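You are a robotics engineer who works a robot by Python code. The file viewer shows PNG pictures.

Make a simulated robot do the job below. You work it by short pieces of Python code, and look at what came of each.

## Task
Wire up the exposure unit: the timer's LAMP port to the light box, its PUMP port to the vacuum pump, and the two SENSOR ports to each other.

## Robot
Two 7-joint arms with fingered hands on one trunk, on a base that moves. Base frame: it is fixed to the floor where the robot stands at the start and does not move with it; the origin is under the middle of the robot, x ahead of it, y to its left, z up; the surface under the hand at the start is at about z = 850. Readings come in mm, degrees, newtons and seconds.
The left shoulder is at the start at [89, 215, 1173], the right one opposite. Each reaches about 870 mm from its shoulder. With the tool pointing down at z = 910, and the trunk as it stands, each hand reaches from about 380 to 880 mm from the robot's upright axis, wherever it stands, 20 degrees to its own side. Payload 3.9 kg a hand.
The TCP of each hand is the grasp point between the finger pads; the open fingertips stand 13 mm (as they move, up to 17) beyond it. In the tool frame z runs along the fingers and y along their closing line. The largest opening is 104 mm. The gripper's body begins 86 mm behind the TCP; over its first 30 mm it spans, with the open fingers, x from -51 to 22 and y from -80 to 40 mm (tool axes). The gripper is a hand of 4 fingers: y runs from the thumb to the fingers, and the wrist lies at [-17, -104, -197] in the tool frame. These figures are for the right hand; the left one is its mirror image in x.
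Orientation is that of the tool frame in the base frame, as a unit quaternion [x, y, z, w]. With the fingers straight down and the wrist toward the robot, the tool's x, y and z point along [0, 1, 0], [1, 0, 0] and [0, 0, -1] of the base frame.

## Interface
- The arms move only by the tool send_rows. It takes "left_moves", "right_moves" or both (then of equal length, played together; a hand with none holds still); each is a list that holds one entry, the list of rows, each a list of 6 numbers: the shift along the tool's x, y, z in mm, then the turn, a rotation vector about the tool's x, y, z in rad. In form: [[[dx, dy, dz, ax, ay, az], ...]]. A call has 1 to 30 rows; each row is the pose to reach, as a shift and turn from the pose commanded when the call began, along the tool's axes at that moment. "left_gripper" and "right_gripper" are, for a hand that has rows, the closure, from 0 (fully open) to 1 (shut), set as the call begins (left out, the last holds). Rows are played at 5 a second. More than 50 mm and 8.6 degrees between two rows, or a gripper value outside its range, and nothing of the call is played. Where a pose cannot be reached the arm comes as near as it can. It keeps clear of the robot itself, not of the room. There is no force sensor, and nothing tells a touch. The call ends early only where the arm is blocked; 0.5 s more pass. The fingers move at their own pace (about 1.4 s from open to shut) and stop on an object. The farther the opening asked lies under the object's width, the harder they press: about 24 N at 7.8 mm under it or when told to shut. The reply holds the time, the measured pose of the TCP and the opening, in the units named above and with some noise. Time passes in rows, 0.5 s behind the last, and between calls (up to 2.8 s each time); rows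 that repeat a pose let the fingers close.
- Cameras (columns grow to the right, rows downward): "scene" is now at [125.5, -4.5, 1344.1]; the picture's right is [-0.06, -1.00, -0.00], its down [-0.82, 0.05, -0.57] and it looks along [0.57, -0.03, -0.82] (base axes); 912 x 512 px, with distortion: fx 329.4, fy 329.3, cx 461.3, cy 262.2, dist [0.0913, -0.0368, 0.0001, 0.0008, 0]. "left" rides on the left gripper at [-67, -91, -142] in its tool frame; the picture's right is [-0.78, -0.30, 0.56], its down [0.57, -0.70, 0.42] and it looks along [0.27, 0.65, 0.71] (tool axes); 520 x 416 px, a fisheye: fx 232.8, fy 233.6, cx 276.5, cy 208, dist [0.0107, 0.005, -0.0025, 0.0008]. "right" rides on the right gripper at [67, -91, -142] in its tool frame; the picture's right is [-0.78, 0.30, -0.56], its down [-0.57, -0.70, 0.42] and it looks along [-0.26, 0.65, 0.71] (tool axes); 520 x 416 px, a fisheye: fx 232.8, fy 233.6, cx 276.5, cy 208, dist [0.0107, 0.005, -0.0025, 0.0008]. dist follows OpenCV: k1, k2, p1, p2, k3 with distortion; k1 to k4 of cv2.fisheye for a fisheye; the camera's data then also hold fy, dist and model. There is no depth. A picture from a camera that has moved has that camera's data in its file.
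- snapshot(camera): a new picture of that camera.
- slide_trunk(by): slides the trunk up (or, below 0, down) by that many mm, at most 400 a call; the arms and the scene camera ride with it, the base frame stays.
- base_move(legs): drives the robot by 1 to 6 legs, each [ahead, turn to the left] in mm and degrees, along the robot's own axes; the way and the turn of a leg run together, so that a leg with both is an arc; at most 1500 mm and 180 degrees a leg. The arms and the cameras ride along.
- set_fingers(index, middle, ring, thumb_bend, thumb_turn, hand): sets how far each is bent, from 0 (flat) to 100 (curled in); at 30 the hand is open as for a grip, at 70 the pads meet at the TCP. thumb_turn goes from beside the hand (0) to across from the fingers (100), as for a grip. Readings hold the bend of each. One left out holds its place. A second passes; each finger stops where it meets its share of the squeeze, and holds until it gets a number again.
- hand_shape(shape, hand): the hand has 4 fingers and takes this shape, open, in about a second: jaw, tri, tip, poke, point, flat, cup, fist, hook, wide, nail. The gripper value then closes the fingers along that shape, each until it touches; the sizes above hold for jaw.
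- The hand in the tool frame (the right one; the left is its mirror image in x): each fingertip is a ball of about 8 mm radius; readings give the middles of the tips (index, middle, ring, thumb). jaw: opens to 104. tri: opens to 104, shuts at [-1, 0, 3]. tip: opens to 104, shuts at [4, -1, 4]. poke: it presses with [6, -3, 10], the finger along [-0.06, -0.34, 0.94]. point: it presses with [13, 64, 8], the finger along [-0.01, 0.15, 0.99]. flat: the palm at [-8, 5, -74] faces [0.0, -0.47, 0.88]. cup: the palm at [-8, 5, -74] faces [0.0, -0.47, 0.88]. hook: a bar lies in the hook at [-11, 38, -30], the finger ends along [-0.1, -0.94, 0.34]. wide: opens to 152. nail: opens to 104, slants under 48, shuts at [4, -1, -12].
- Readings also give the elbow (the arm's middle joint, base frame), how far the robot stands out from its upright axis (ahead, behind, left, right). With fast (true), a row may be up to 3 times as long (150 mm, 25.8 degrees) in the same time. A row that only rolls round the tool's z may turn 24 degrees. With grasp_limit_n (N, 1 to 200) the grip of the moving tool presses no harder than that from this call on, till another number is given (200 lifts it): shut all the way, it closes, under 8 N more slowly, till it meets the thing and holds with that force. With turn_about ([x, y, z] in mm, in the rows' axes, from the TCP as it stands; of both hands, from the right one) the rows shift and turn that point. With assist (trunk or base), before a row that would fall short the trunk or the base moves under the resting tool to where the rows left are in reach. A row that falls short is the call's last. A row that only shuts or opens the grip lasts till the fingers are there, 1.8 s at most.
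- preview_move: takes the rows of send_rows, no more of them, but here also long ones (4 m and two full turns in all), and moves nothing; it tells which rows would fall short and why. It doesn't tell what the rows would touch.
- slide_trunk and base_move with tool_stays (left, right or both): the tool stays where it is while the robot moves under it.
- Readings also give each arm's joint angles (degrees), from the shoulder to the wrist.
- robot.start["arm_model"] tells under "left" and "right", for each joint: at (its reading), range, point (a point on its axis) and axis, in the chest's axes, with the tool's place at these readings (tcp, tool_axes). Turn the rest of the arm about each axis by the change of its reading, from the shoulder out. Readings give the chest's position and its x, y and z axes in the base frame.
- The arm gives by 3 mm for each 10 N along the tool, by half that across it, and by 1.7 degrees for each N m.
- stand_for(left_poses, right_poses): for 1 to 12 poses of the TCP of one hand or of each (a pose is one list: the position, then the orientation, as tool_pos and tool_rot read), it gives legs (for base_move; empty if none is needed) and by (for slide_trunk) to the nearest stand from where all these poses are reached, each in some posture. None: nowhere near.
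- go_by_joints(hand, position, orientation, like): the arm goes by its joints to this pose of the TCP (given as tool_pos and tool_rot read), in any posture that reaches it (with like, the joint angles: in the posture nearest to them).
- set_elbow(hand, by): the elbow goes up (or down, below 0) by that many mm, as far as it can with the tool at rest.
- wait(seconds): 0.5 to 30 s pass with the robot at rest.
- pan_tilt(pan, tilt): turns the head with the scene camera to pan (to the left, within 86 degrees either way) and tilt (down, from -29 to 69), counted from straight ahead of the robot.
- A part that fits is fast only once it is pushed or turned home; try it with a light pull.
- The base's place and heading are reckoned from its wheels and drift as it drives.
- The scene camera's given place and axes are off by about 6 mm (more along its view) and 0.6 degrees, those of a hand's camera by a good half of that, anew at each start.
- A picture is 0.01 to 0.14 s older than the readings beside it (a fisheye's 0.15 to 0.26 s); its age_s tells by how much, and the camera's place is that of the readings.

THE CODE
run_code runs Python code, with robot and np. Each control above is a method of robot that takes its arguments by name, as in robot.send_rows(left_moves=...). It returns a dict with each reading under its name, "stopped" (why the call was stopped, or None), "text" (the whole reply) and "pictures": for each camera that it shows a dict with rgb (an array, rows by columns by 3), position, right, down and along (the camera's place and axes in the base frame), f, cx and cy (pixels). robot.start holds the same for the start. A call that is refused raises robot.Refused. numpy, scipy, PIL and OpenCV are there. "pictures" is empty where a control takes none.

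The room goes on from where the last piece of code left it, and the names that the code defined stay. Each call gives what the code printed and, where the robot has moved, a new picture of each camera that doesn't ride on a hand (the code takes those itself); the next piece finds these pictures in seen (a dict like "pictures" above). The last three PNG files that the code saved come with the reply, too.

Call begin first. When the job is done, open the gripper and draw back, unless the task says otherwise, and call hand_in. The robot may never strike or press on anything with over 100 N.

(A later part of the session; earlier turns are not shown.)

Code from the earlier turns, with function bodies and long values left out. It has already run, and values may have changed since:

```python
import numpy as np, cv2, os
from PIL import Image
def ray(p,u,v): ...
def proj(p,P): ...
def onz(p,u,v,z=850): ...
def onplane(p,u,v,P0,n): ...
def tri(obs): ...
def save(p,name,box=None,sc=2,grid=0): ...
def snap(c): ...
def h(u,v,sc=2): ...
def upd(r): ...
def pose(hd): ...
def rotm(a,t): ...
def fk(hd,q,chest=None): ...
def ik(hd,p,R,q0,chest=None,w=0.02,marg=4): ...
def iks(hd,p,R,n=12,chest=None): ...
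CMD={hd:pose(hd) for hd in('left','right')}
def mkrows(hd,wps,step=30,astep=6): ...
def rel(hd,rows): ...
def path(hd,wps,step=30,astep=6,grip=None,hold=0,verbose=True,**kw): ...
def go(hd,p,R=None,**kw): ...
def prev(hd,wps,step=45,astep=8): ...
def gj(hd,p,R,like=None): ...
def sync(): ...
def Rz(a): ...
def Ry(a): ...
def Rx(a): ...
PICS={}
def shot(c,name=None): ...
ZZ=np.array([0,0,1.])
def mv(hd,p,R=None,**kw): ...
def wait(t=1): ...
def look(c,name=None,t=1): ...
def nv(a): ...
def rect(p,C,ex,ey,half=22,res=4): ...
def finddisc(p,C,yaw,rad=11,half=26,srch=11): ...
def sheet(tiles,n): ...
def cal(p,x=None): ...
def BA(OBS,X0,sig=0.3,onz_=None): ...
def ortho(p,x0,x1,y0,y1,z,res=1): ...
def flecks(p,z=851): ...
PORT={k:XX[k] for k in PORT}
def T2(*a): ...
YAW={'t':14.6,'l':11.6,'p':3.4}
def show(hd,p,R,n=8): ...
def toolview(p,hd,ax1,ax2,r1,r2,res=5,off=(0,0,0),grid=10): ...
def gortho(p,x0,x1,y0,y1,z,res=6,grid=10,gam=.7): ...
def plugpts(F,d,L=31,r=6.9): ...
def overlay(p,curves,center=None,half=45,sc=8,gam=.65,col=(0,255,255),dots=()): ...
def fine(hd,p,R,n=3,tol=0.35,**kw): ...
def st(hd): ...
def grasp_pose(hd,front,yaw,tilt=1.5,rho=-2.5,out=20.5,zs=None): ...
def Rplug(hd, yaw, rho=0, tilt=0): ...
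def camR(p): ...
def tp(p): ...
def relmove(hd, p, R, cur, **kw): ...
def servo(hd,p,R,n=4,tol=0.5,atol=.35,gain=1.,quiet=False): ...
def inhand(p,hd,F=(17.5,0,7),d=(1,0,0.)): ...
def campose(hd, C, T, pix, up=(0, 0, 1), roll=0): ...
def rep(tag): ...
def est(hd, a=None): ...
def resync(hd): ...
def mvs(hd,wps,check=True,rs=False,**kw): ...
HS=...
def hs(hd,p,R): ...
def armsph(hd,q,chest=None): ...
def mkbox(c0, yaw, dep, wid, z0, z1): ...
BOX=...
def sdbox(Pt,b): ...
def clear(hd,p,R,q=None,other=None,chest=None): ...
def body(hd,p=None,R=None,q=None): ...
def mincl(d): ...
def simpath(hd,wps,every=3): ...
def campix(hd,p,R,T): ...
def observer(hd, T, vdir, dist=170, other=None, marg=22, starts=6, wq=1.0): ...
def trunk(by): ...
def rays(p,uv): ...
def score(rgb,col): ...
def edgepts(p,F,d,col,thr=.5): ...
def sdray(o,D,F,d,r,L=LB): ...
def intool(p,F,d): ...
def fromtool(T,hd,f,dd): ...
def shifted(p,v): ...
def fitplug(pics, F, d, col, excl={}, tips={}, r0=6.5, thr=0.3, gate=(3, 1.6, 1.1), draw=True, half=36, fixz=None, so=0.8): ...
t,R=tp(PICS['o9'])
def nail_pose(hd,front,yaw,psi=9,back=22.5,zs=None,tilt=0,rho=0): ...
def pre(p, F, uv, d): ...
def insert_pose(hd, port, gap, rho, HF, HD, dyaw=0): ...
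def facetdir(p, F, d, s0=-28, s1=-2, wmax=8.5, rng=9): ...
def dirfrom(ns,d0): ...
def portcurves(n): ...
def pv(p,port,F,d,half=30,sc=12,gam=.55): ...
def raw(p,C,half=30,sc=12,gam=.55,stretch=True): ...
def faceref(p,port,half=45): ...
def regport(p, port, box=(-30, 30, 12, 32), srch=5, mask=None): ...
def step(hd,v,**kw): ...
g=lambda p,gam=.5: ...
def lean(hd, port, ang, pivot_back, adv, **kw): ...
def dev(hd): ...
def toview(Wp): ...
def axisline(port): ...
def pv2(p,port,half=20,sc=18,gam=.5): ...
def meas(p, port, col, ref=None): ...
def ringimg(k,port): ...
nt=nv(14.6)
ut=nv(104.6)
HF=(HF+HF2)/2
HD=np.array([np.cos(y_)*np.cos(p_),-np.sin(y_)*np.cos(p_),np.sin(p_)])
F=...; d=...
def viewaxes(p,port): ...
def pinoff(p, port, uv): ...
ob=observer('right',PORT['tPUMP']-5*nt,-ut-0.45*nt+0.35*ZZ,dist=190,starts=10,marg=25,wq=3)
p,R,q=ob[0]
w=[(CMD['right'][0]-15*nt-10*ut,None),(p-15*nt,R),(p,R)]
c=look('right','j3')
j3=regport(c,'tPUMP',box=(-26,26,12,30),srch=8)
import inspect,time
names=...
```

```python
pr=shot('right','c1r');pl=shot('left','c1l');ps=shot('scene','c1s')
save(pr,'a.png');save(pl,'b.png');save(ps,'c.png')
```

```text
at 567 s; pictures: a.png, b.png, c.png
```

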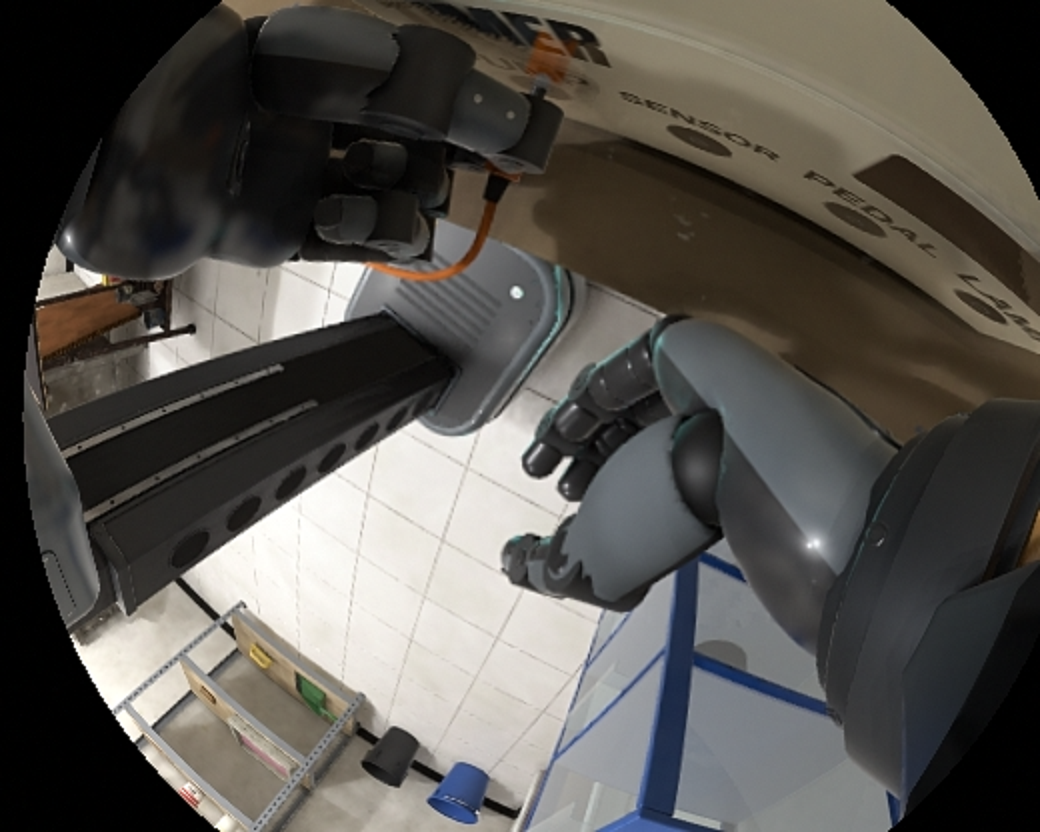

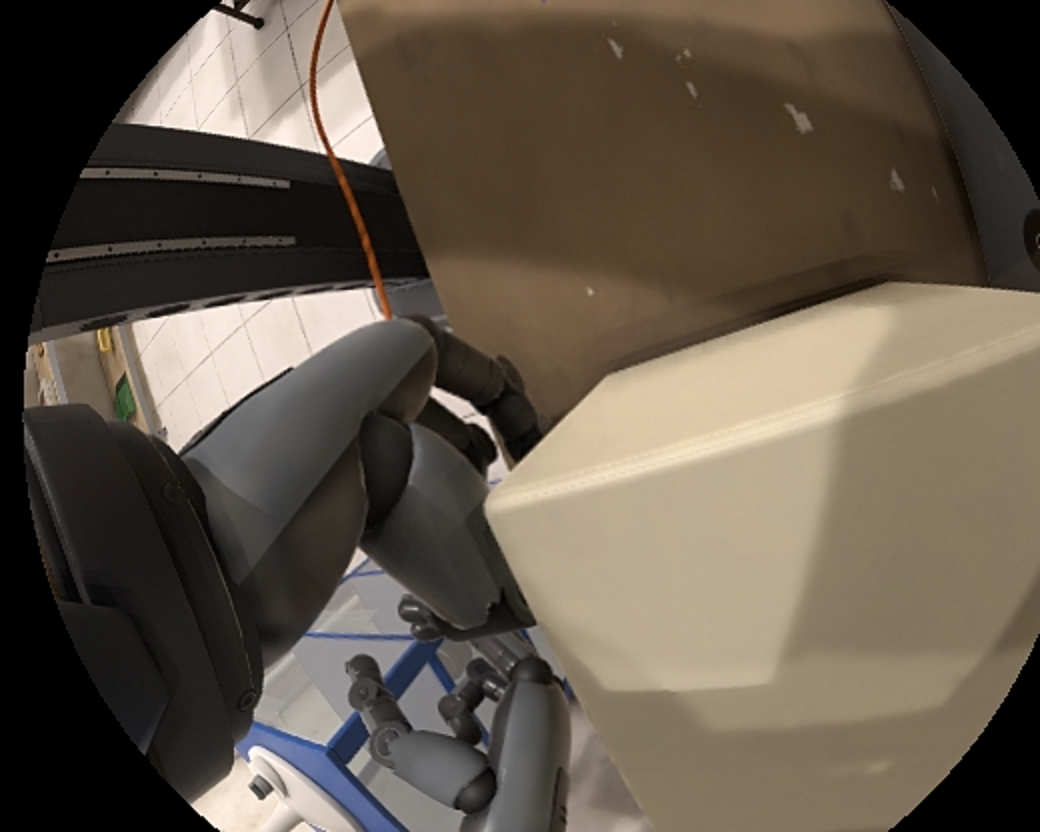

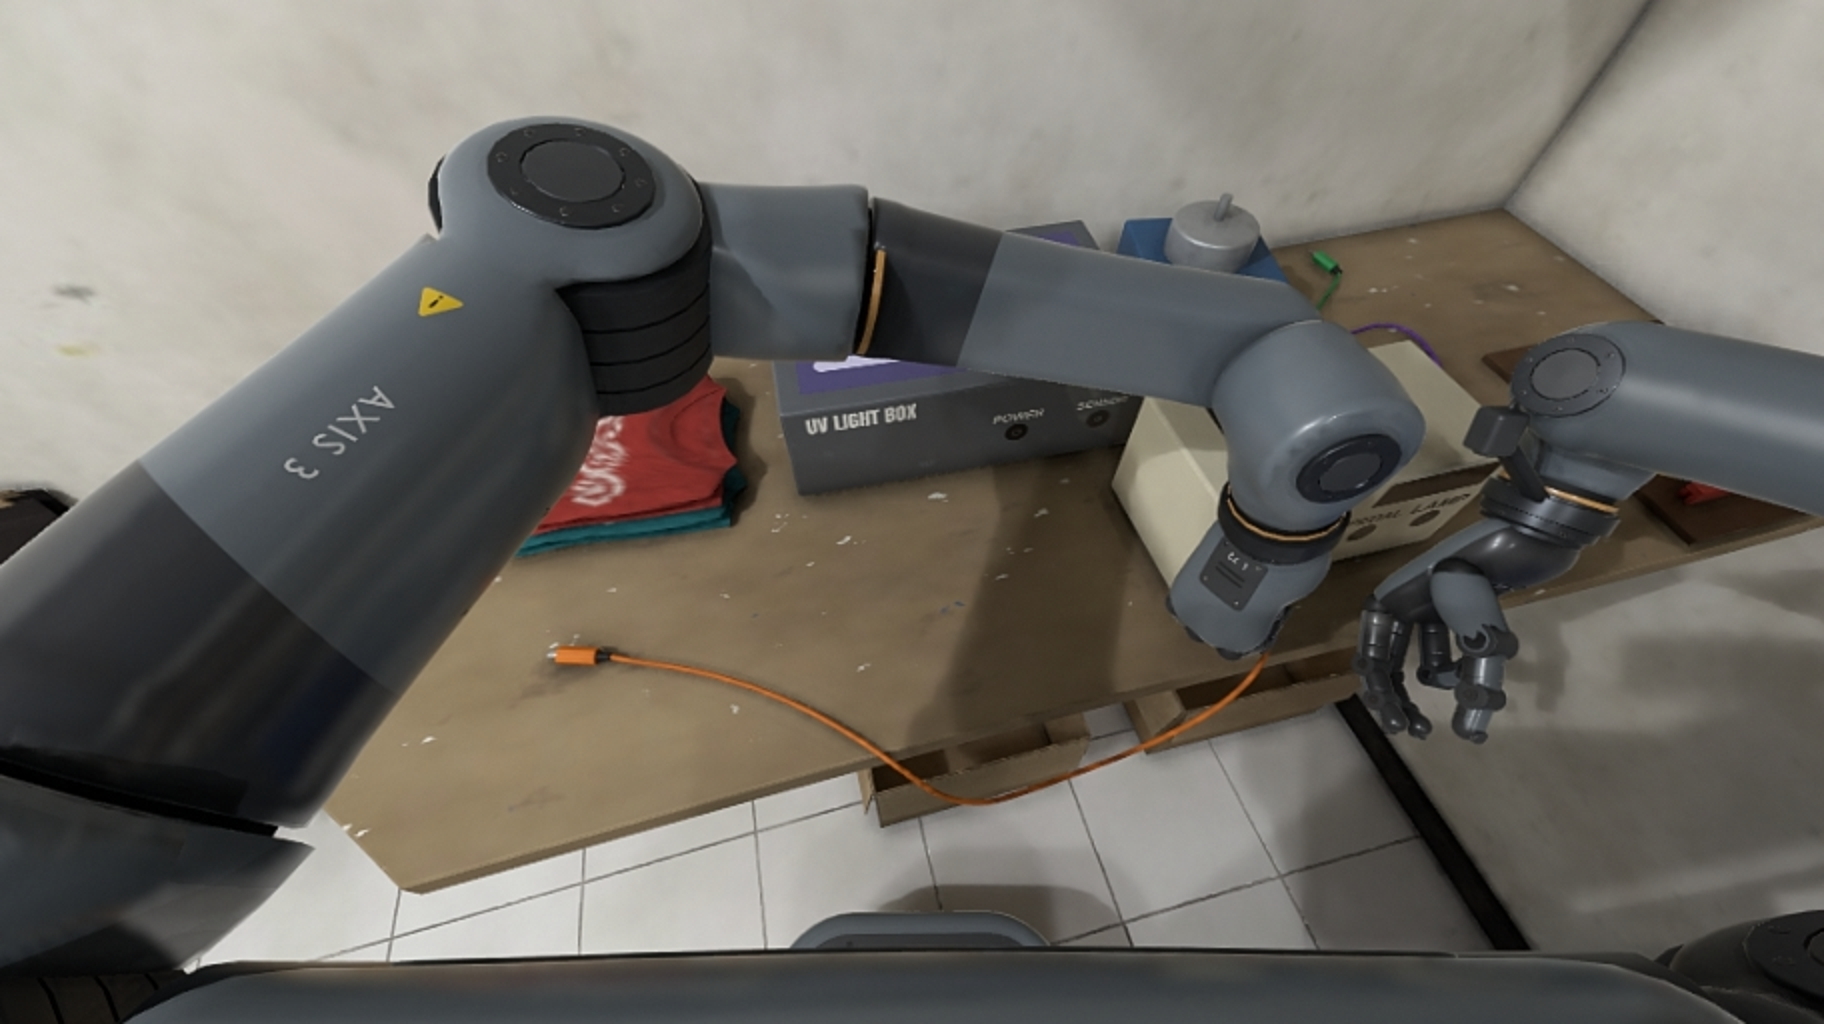

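```python
p,R,_=ob[0]
wps=[(CMD['right'][0]-25*nt,None),(p-25*nt,R),(p,R)]
w=simpath('right',wps)
if w[2]>8:
    mvs('right',wps,step=15,astep=4)
    pr=look('right','s1');save(pr,'a.png')
    Image.fromarray(np.hstack([raw(pr,PORT['tPUMP']-10*nt,half=40,sc=10),pv2(pr,'tPUMP',half=20,sc=20)])).save('b.png')
    print(dev('left'))
```

```text
[ 254. -353.  901.] 0.0 [  1. 108. -21. 124. 125. -85.  21.] el [  98. -502. 1232.] ('table', 3, 32)
[ 246. -342.  879.] 0.0 [-12. 101. -15. 113. 136. -84.  21.] el [  85. -510. 1199.] ('table', 3, 24)
[ 238. -330.  857.] 0.0 [-29.  81.   1. 106. 136. -91.  30.] el [  24. -508. 1112.] ('table', 3, 49)
[ 262. -324.  857.] 0.0 [-21.  80.  -4. 104. 136. -91.  32.] el [  42. -508. 1101.] ('table', 3, 24)
worst ('table', 3, 23)
right at [ 262.  -323.9  857.8] err [-0.2  0.   0.3] 0.47 w 24.8 q [ 17.8  99.4 -56.5 103.4 155.  -79.6  17. ] el [109.6, -510.8, 1185.8]
(array([-1.5,  0.2, -0.5]), array([-0. , -0.1, -0.1]))
at 572 s; pictures: scene, a.png, b.png
```

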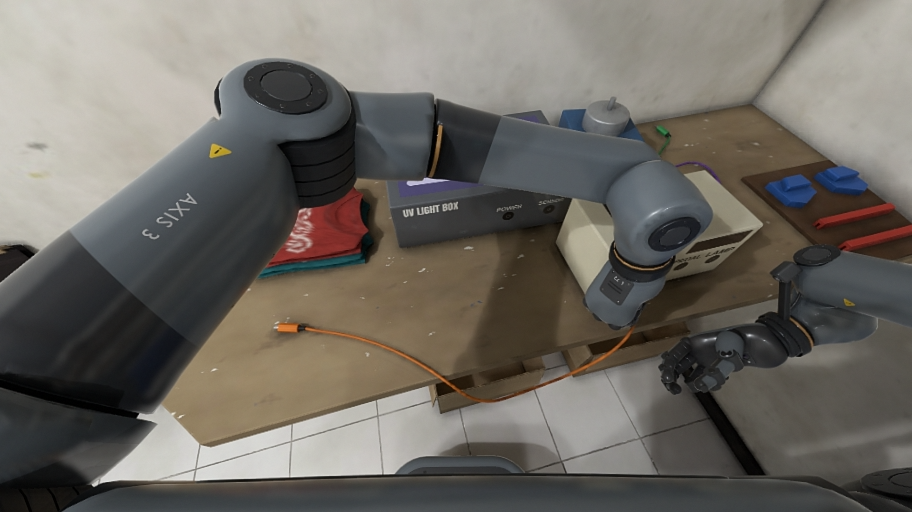

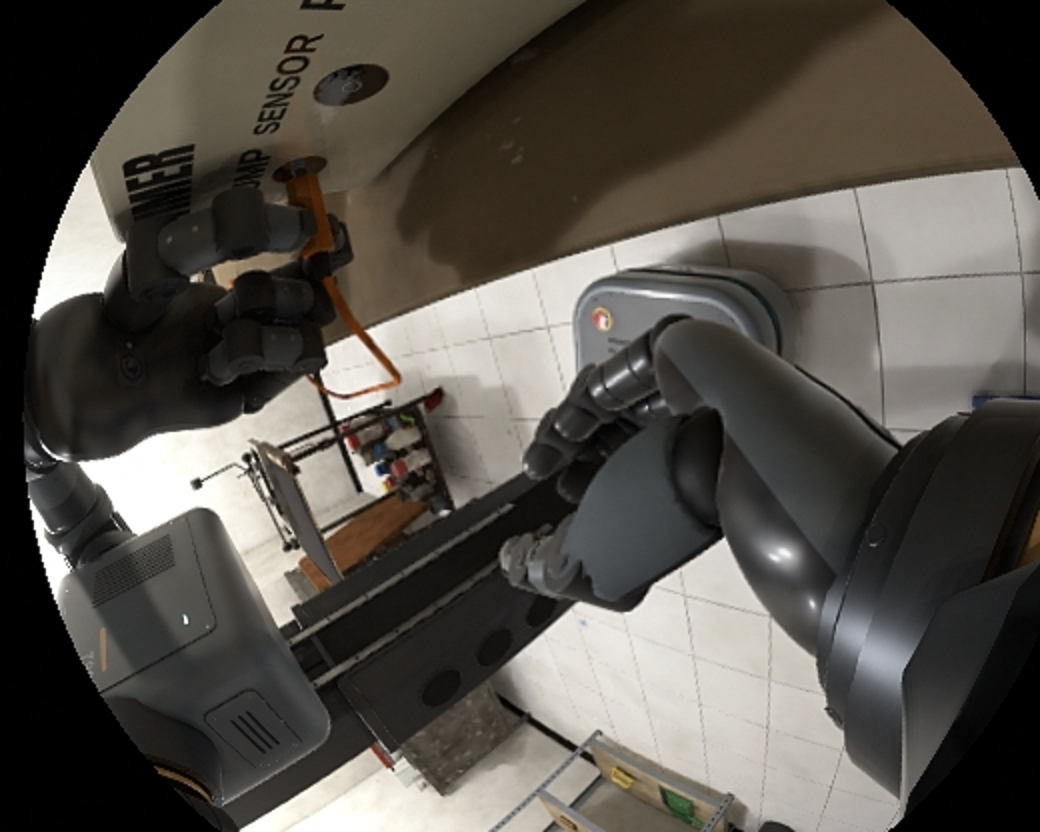

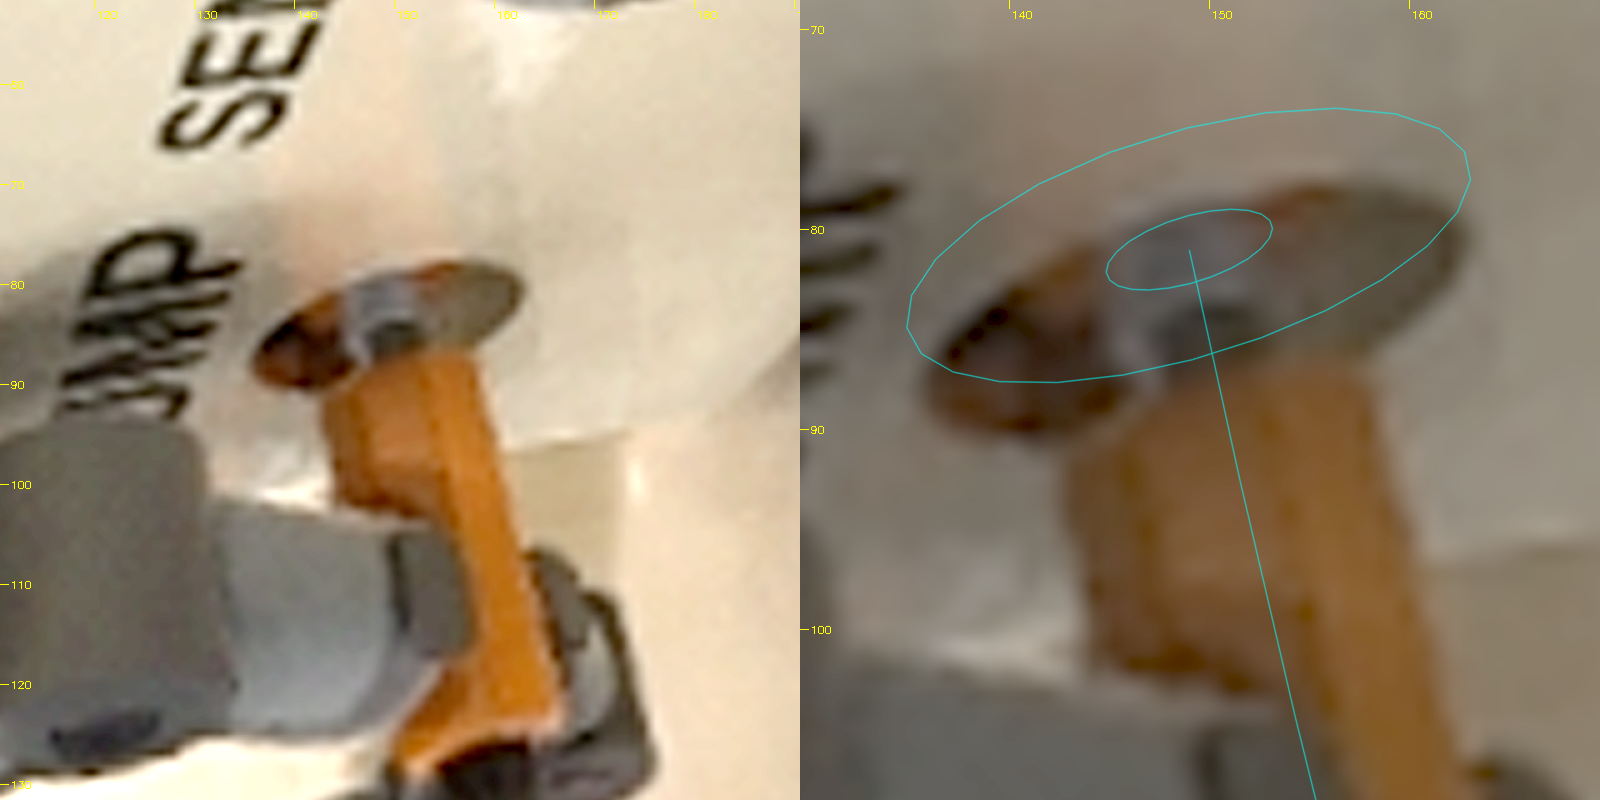

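```python
pr=PICS['s1'];im=(255*(pr['rgb']/255.)**.55).astype(np.uint8)
save(im,'a.png',box=(20,40,200,200),sc=7,grid=10)
q=regport(pr,'tPUMP')
print(meas(q,'tPUMP','orange') if True else '')
pl=shot('left','s1l');im=(255*(pl['rgb']/255.)**.55).astype(np.uint8);save(im,'b.png',box=(170,150,330,340),sc=6,grid=10)
t,R=est('left',pl)
F,d=fromtool((t,R),'left',HF,HD);print('F',F,'gap',(PORT['tPUMP']-F)@nt,'d',d,np.degrees(np.arctan2(d[1],d[0])),np.degrees(np.arcsin(d[2])))
```

```text
port px [149.78  84.74] shift [0.81 3.73] ncc 0.58
Traceback (most recent call last):
  File "code93", line 4, in <module>
    print(meas(q,'tPUMP','orange') if True else '')
          ~~~~^^^^^^^^^^^^^^^^^^^^
  File "code75", line 7, in meas
    sc=score(I,col);pr=sc[:,(np.abs(ww)>3)&(np.abs(ww)<5)].mean(1);gr=np.gradient(ndi.gaussian_filter1d(pr,4));i=gr[:150].argmax()
  File "code58", line 13, in score
    return {'o':((r-b)/S-.16)/(.46-.16),'g':((g-(r+b)/2)/S-.02)/(.2-.02),'p':(((r+b)/2-g)/S+.0)/(.17-.0)}[col]
           ~~~~~~~~~~~~~~~~~~~~~~~~~~~~~~~~~~~~~~~~~~~~~~~~~~~~~~~~~~~~~~~~~~~~~~~~~~~~~~~~~~~~~~~~~~~~~~^^^^^
KeyError: 'orange'
at 572 s; pictures: a.png
```

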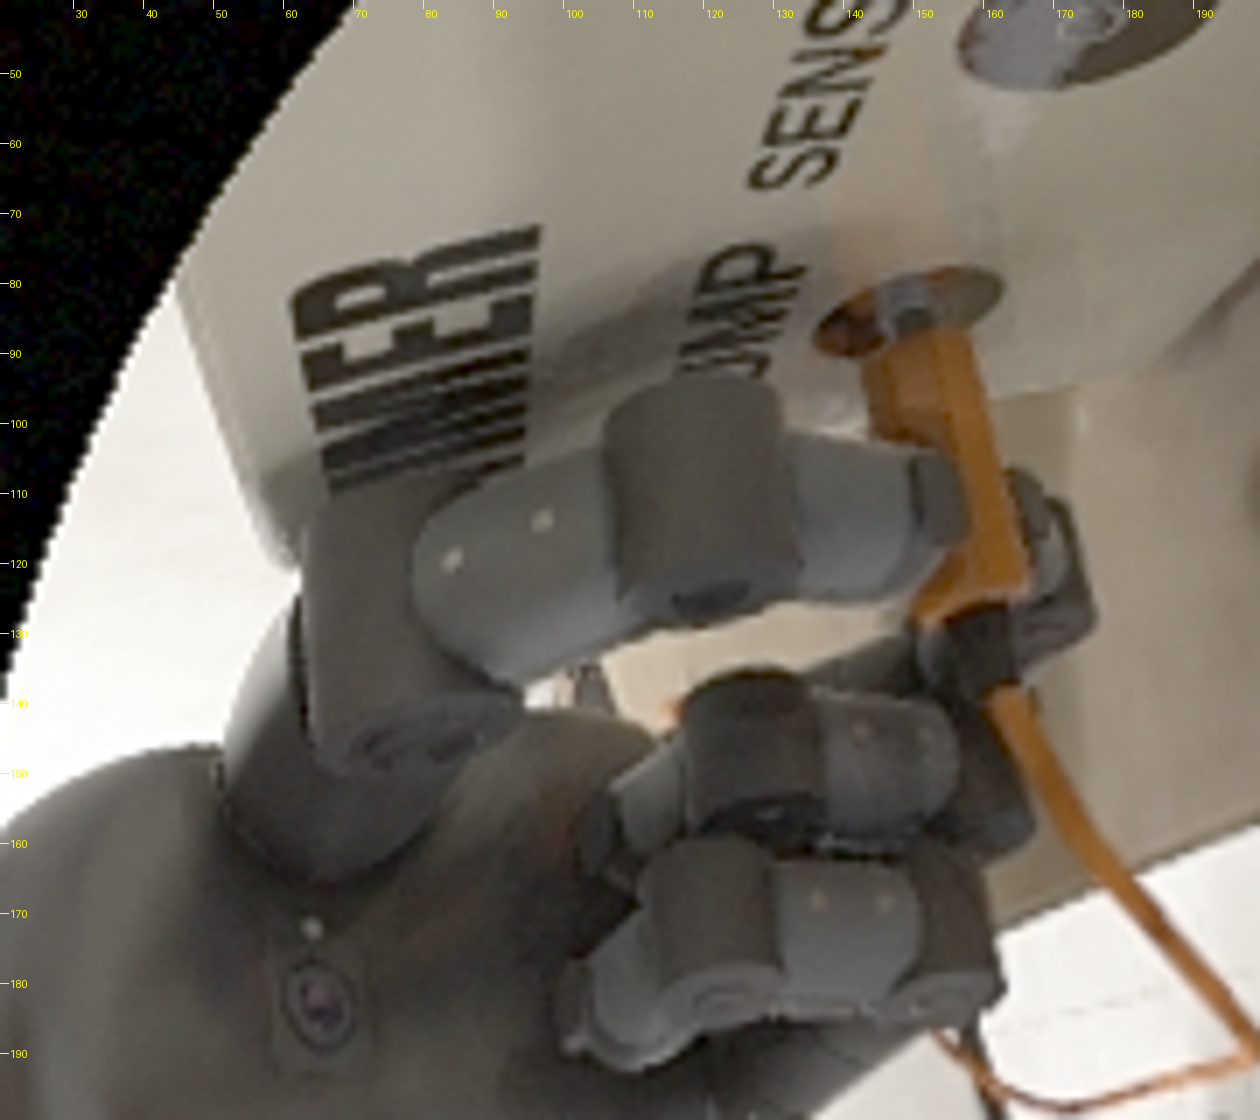

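```python
print(meas(q,'tPUMP','o'))
pl=shot('left','s1l');im=(255*(pl['rgb']/255.)**.55).astype(np.uint8);save(im,'b.png',box=(170,150,330,340),sc=6,grid=10)
t,R=est('left',pl)
F,d=fromtool((t,R),'left',HF,HD);print('F',F,'gap',(PORT['tPUMP']-F)@nt,'d',d,np.degrees(np.arctan2(d[1],d[0])),np.degrees(np.arcsin(d[2])))
Image.fromarray(np.hstack([overlay(q,plugpts(F,d,30.5,6.3)+portcurves('tPUMP'),center=F-10*d,half=35,sc=11),overlay(q,plugpts(PORT['tPUMP']-4.5*nt,nt,30.5,6.3)+portcurves('tPUMP'),center=F-10*d,half=35,sc=11)])).save('a.png')
c,r=hs('left',t,R);dd=sdbox(c,BOX['timer'])-r
for i in np.argsort(dd)[:6]: print(i,HS[i],dd[i].round(1),c[i])
print(R, R.T@nt)
```

```text
(3.5, -0.2)
F [ 399.5 -248.7  899.6] gap 4.36369539542949 d [1.  0.3 0. ] 14.525387819673387 0.12171665604221857
7 [  8. -36. -65.  20.] -3.9 [ 383.8 -235.1  960.9]
8 [  0. -36. -25.  17.] 2.8 [ 387.9 -265.5  934.1]
9 [  0. -20.  -6.  14.] 9.0 [ 385.6 -269.2  909.6]
2 [ -13.  -25. -105.   37.] 10.9 [ 350.1 -213.5  984.7]
6 [  4.  24. -12.  17.] 16.4 [ 366.9 -239.   882.7]
10 [ 0. 15.  0. 14.] 19.2 [ 371.  -253.9  881.1]
[[-0.8 -0.5  0.3]
 [-0.5  0.6 -0.7]
 [ 0.2 -0.7 -0.7]] [-0.9 -0.3  0.1]
at 572 s; pictures: b.png, a.png
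```

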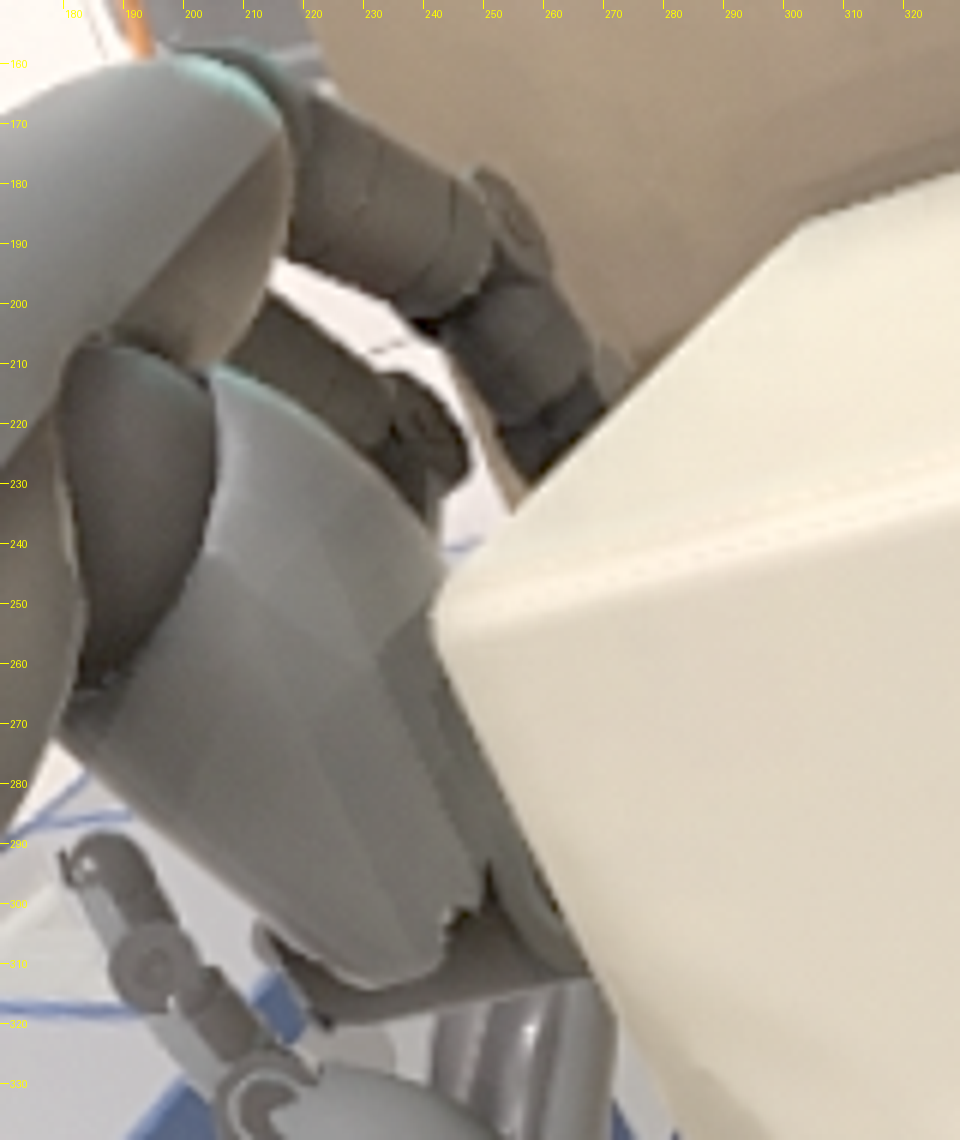

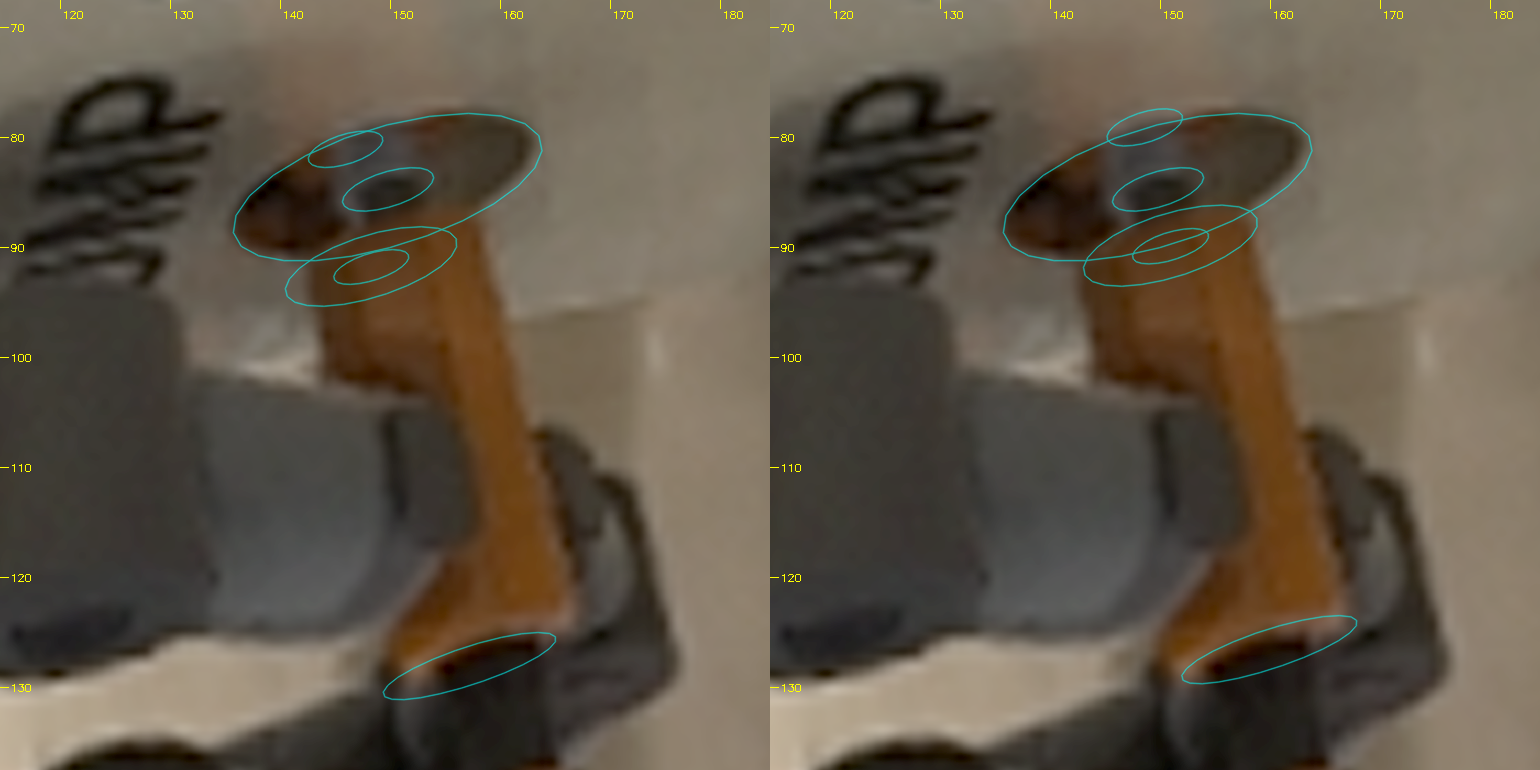

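```python
ims=[]
def chk(tag=''):
    a=look('right',t=.6);qq=dict(q,rgb=a['rgb']);m=meas(a,'tPUMP','o',ref=q);dv,dr=dev('left')
    print(tag,'gap',m,'dev along',round(float(dv@nt),1),'side',round(float(dv@ut),1),'up',round(float(dv[2]),1),dr)
    ims.append(raw(qq,PORT['tPUMP']-15*nt,half=35,sc=7));return m[0],float(dv@nt)
lean('left','tPUMP',5,24,0);chk('lean5')
for i in range(2):
    step('left',1.5*nt,step=.75);g_,d_=chk('adv')
    if d_<-4.5:break
Image.fromarray(sheet(ims,3)).save('a.png')
```

```text
lean5 gap (1.5, 0.55) dev along -1.8 side 0.4 up -1.1 [-0.2 -0.   0. ]
adv gap (1.2, 0.77) dev along -3.3 side 0.9 up -0.6 [-0.1 -0.  -0. ]
adv gap (1.1, 0.57) dev along -4.4 side 1.3 up -0.9 [-0.2 -0.1 -0.1]
at 577 s; pictures: scene, a.png
```

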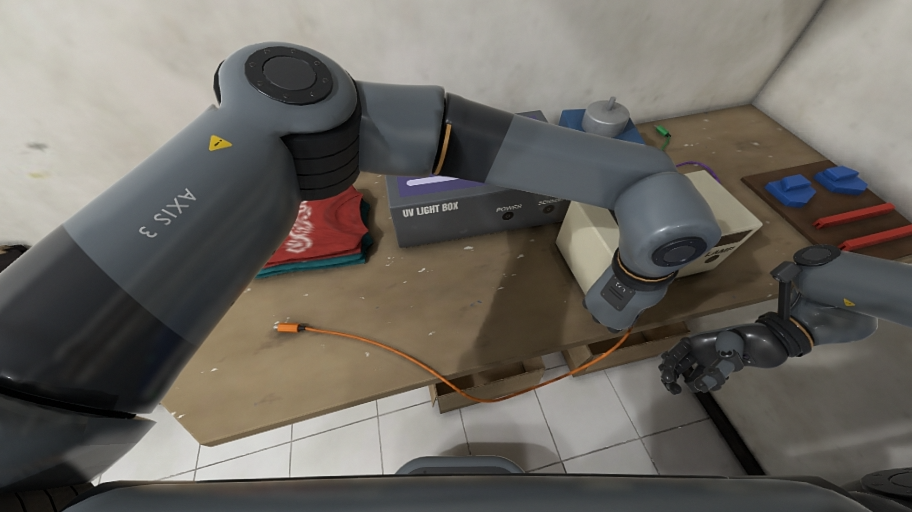

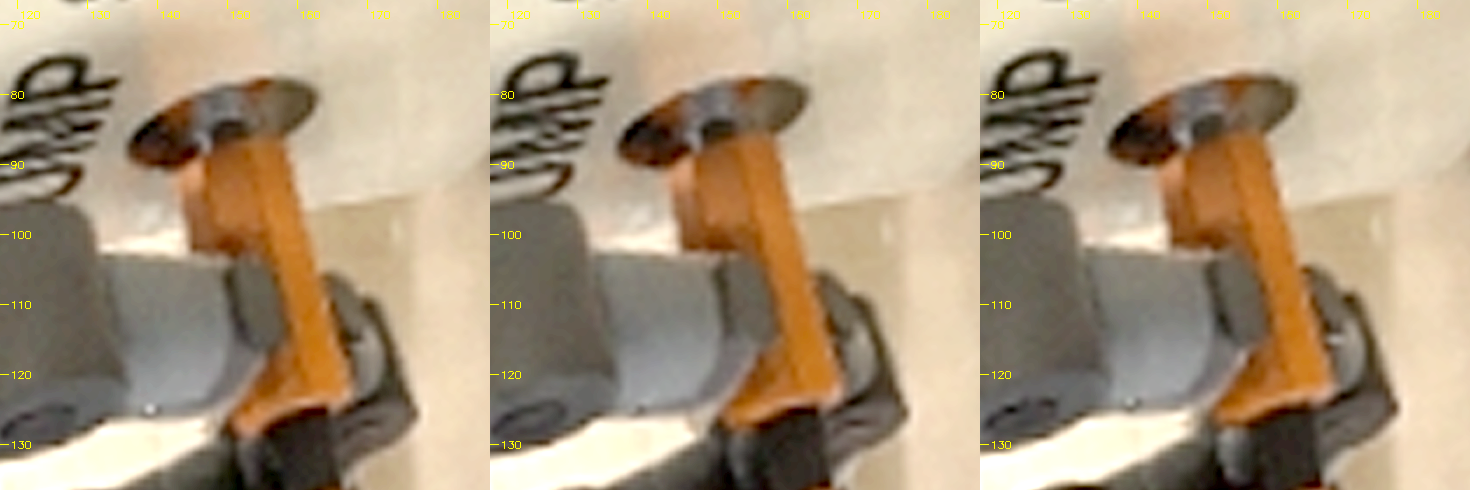

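```python
ims=[]
step('left',-1.2*nt+1.2*ut-0.8*ZZ,step=.6);chk('relieve')
c0=CMD['left'][0].copy()
for a,b in [(1.5,0),(0,-1.5),(-1.5,0),(0,1.5),(0,0)]:
    go('left',c0+a*ut+b*ZZ,verbose=False,step=.5);chk('w %.1f %.1f'%(a,b))
Image.fromarray(sheet(ims,3)).save('a.png')
```

```text
relieve gap (1.2, 0.5) dev along -3.2 side -0.6 up -0.8 [-0.3 -0.1 -0.1]
w 1.5 0.0 gap (1.8, 0.37) dev along -3.8 side -0.4 up -0.6 [-0.2 -0.1 -0.1]
w 0.0 -1.5 gap (1.5, 0.77) dev along -3.3 side 0.4 up -0.6 [-0.2 -0.3 -0.2]
w -1.5 0.0 gap (1.0, 0.95) dev along -2.3 side -0.1 up -1.2 [-0.2 -0.2 -0.2]
w 0.0 1.5 gap (1.4, 0.35) dev along -2.7 side 0.3 up -3.0 [-0.1 -0.1 -0.1]
w 0.0 0.0 gap (1.2, 0.59) dev along -2.6 side 0.1 up -1.2 [-0.2 -0.2 -0.2]
at 586 s; pictures: scene, a.png
```

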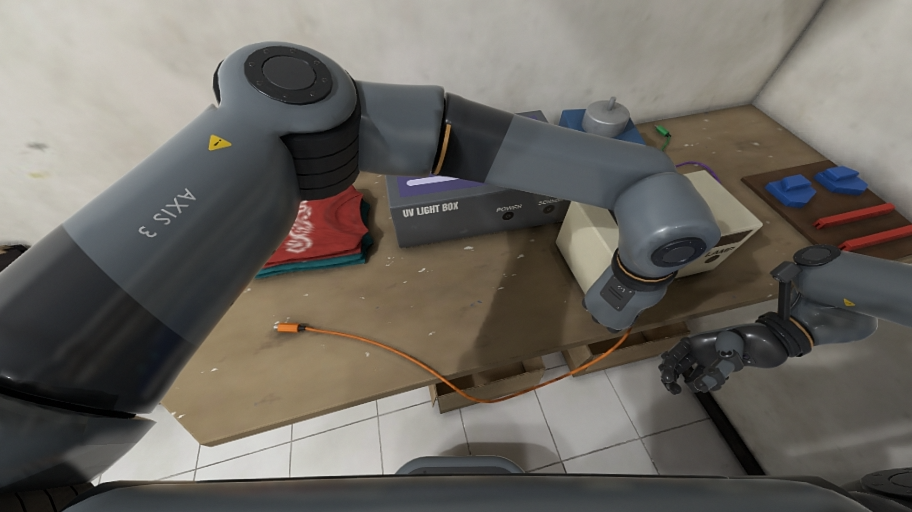

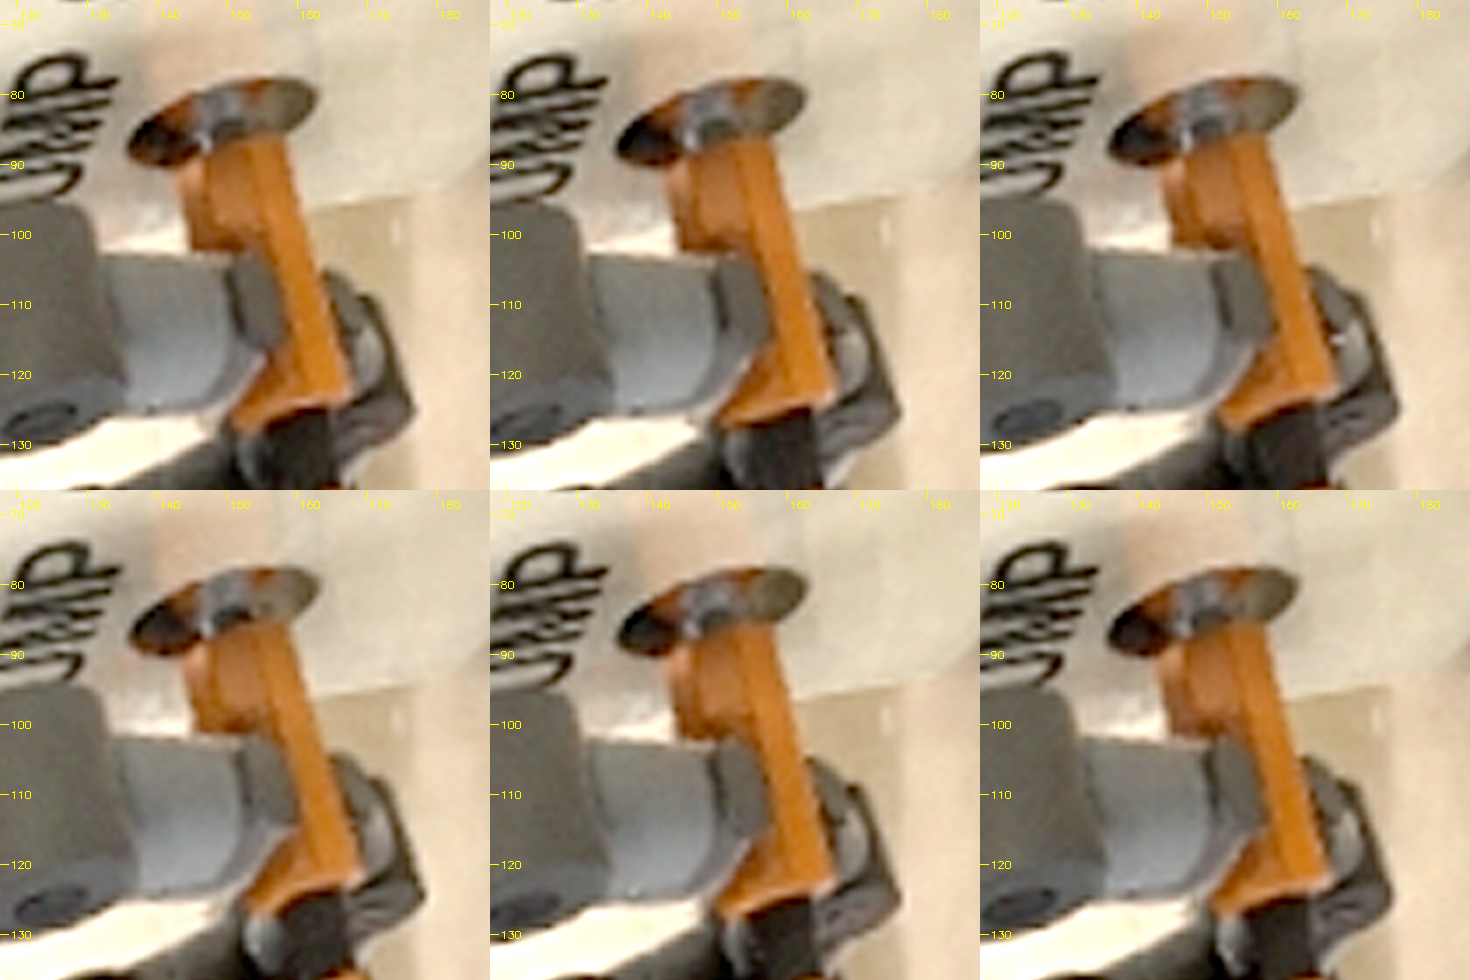

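```python
ims=[]
a=shot('right','s2');im=(255*(a['rgb']/255.)**.55).astype(np.uint8);save(im,'b.png',box=(30,60,180,170),sc=9,grid=10)
for i in range(5):
    step('left',-1.*nt,step=.5);g_,d_=chk('back %d'%(i+1))
    if d_>1.6 or g_>4.5: break
Image.fromarray(sheet(ims,3)).save('a.png')
```

```text
back 1 gap (1.5, 0.54) dev along -1.6 side 0.4 up -1.1 [-0.2 -0.2 -0.2]
back 2 gap (1.2, 0.47) dev along -0.6 side 0.3 up -1.0 [-0.2 -0.2 -0.2]
back 3 gap (1.4, 0.5) dev along 0.3 side -0.1 up -1.0 [-0.2 -0.2 -0.1]
back 4 gap (1.8, 0.35) dev along 1.3 side 0.2 up -1.0 [-0.2 -0.2 -0.1]
back 5 gap (2.4, 0.41) dev along 2.5 side 0.0 up -0.7 [-0.2 -0.2 -0. ]
at 592 s; pictures: scene, b.png, a.png
```

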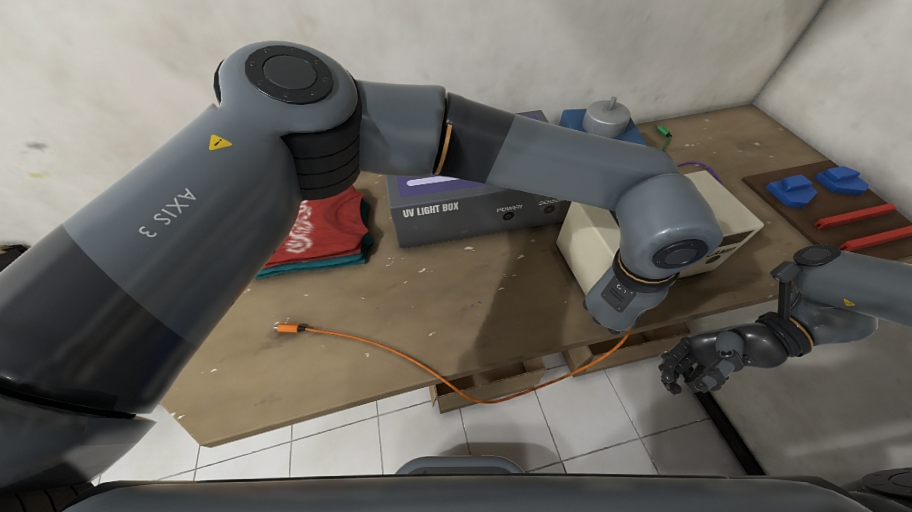

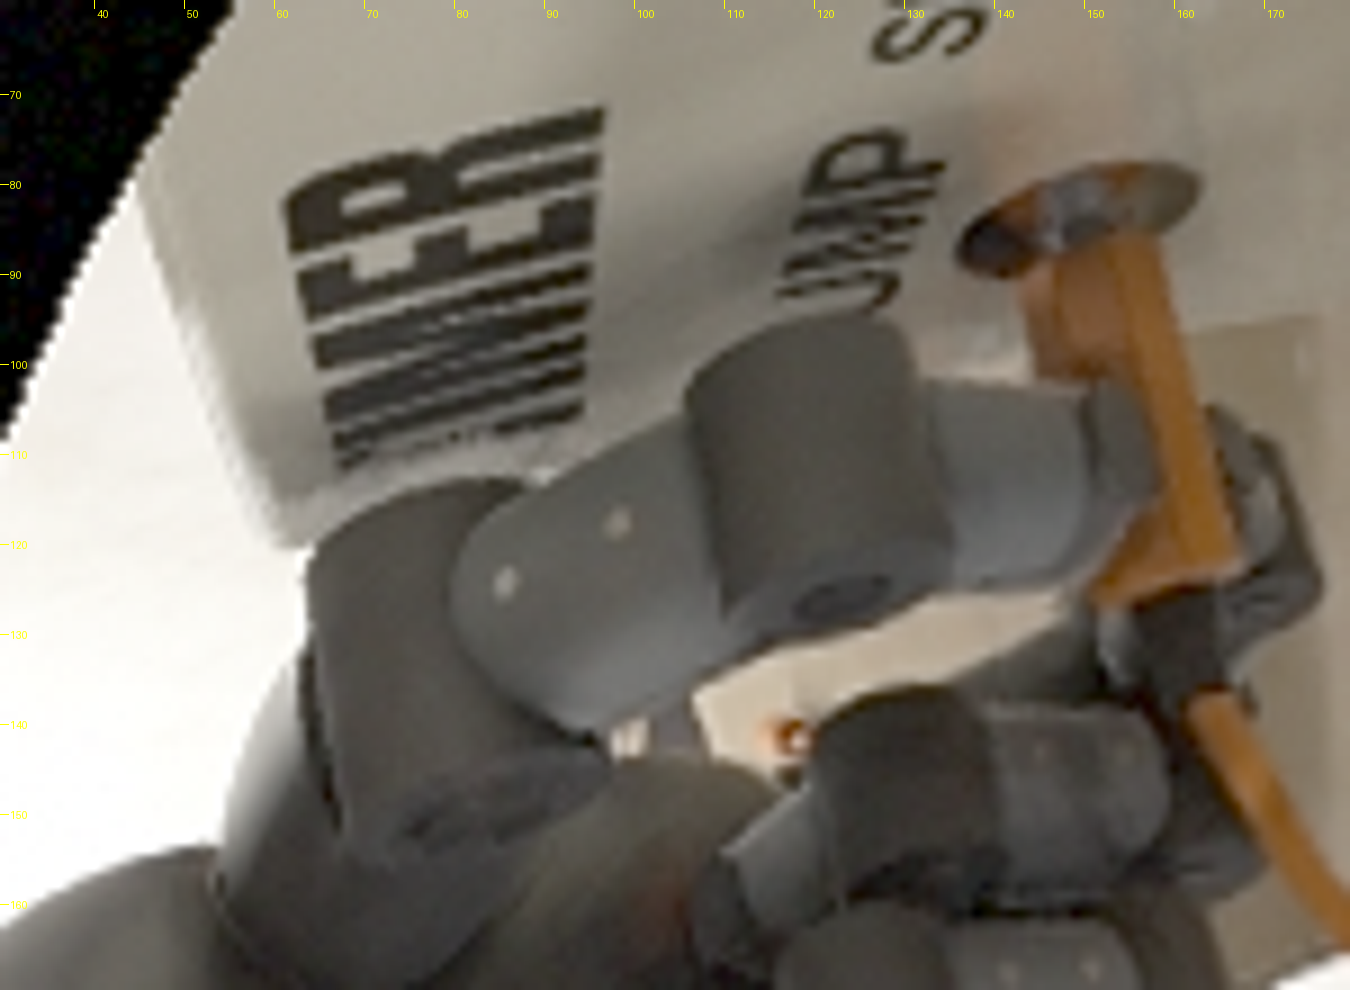

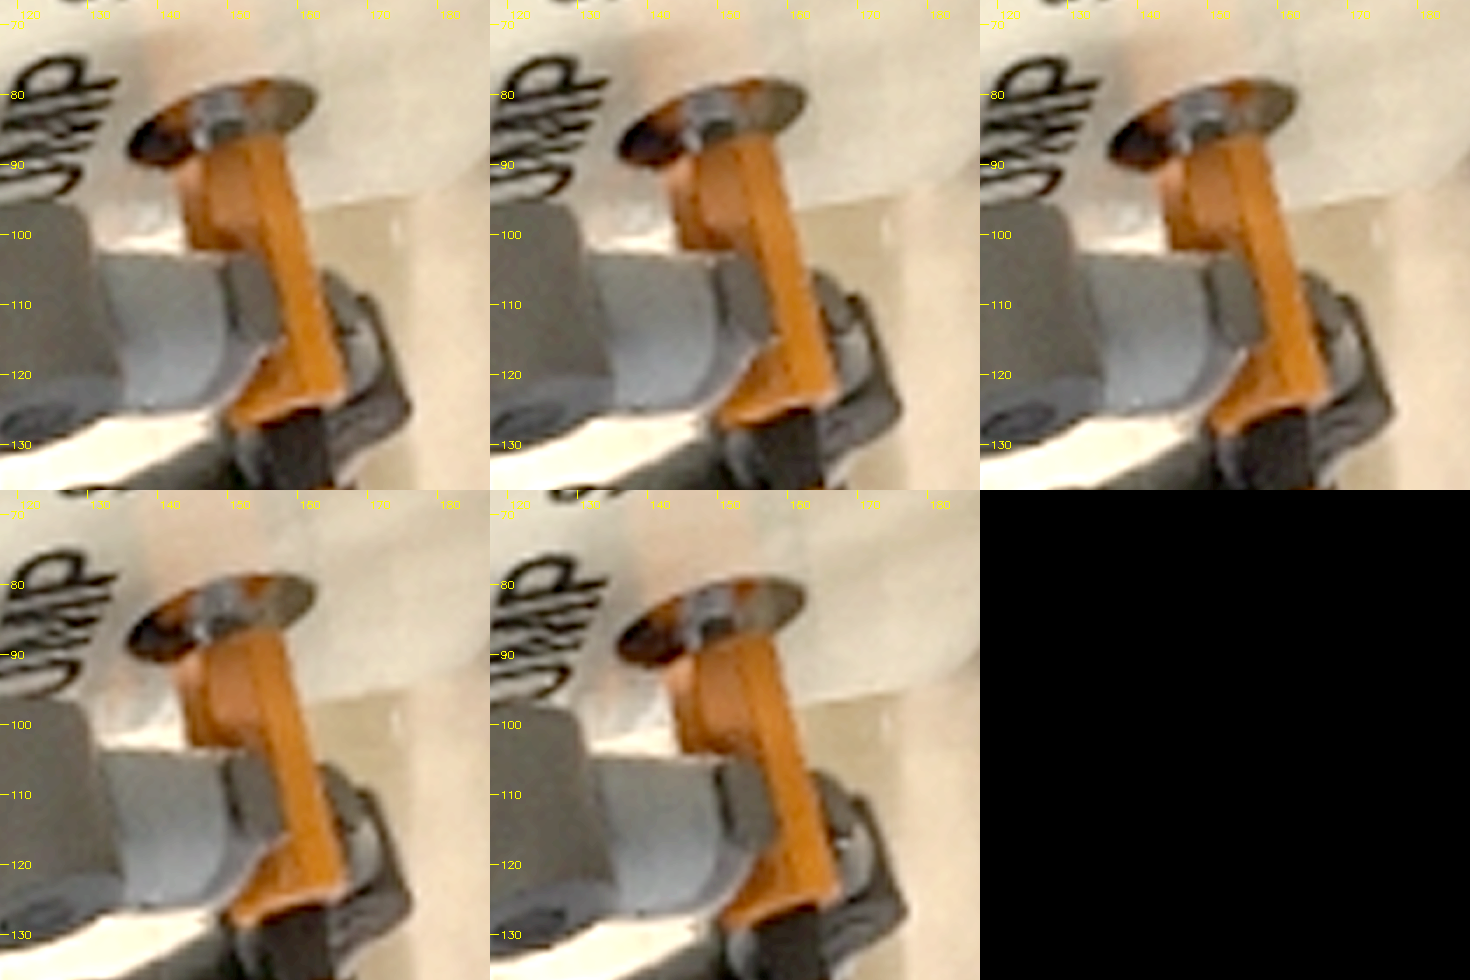

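```python
step('left',2.3*nt-0.9*ZZ,step=.6);ims=[];chk('neutral')
a=shot('right','s3');print(list(PICS.keys()))
fr=np.mean([shot('right')['rgb'].astype(float) for i in range(8)],0);a=dict(a,rgb=fr.astype(np.uint8))
qq=dict(q,rgb=a['rgb'])
Image.fromarray(np.hstack([raw(qq,PORT['tSENS'],half=22,sc=18),raw(qq,PORT['tPUMP']-4*nt,half=22,sc=18)])).save('a.png')
print(q['position'],(q['position']-PORT['tPUMP'])@np.c_[nt,ut,ZZ])
```

```text
neutral gap (2.0, 0.54) dev along 0.4 side 0.1 up -0.7 [-0.2 -0.2 -0.1]
['r1', 'r2', 'l1', 'l2', 'l3', 's1', 'l4', 'l5', 'l6', 'l7', 'l8', 'r3', 'r4', 'r5', 'r6', 'r7', 'r8', 'r9', 'S0', 'R0', 'L0', 'A3', 'A4', 'A1', 'h1', 'h2', 'g1', 'g2', 'g3', 'g4', 'g5', 'h3', 'h4', 'g6', 'g7', 'g8', 'g9', 'g10', 'u1', 'u2', 'u3', 'u4', 'u5', 'u6', 'v1', 'o1', 'o2', 'o3', 'o4', 'o5', 'o6', 'o7', 'o8', 'o9', 'o10', 'o11', 'o12', 'o13', 'i0', 'i1', 'i2', 'i3', 'i3l', 'i4', 'i5', 'i6', 'o14', 'o15', 'j1', 'j2', 'j3', 'c1r', 'c1l', 'c1s', 's1l', 's2', 's3']
[ 372.5 -430.4  956.7] [ -76.3 -165.7   58.4]
at 594 s; pictures: scene, a.png
```

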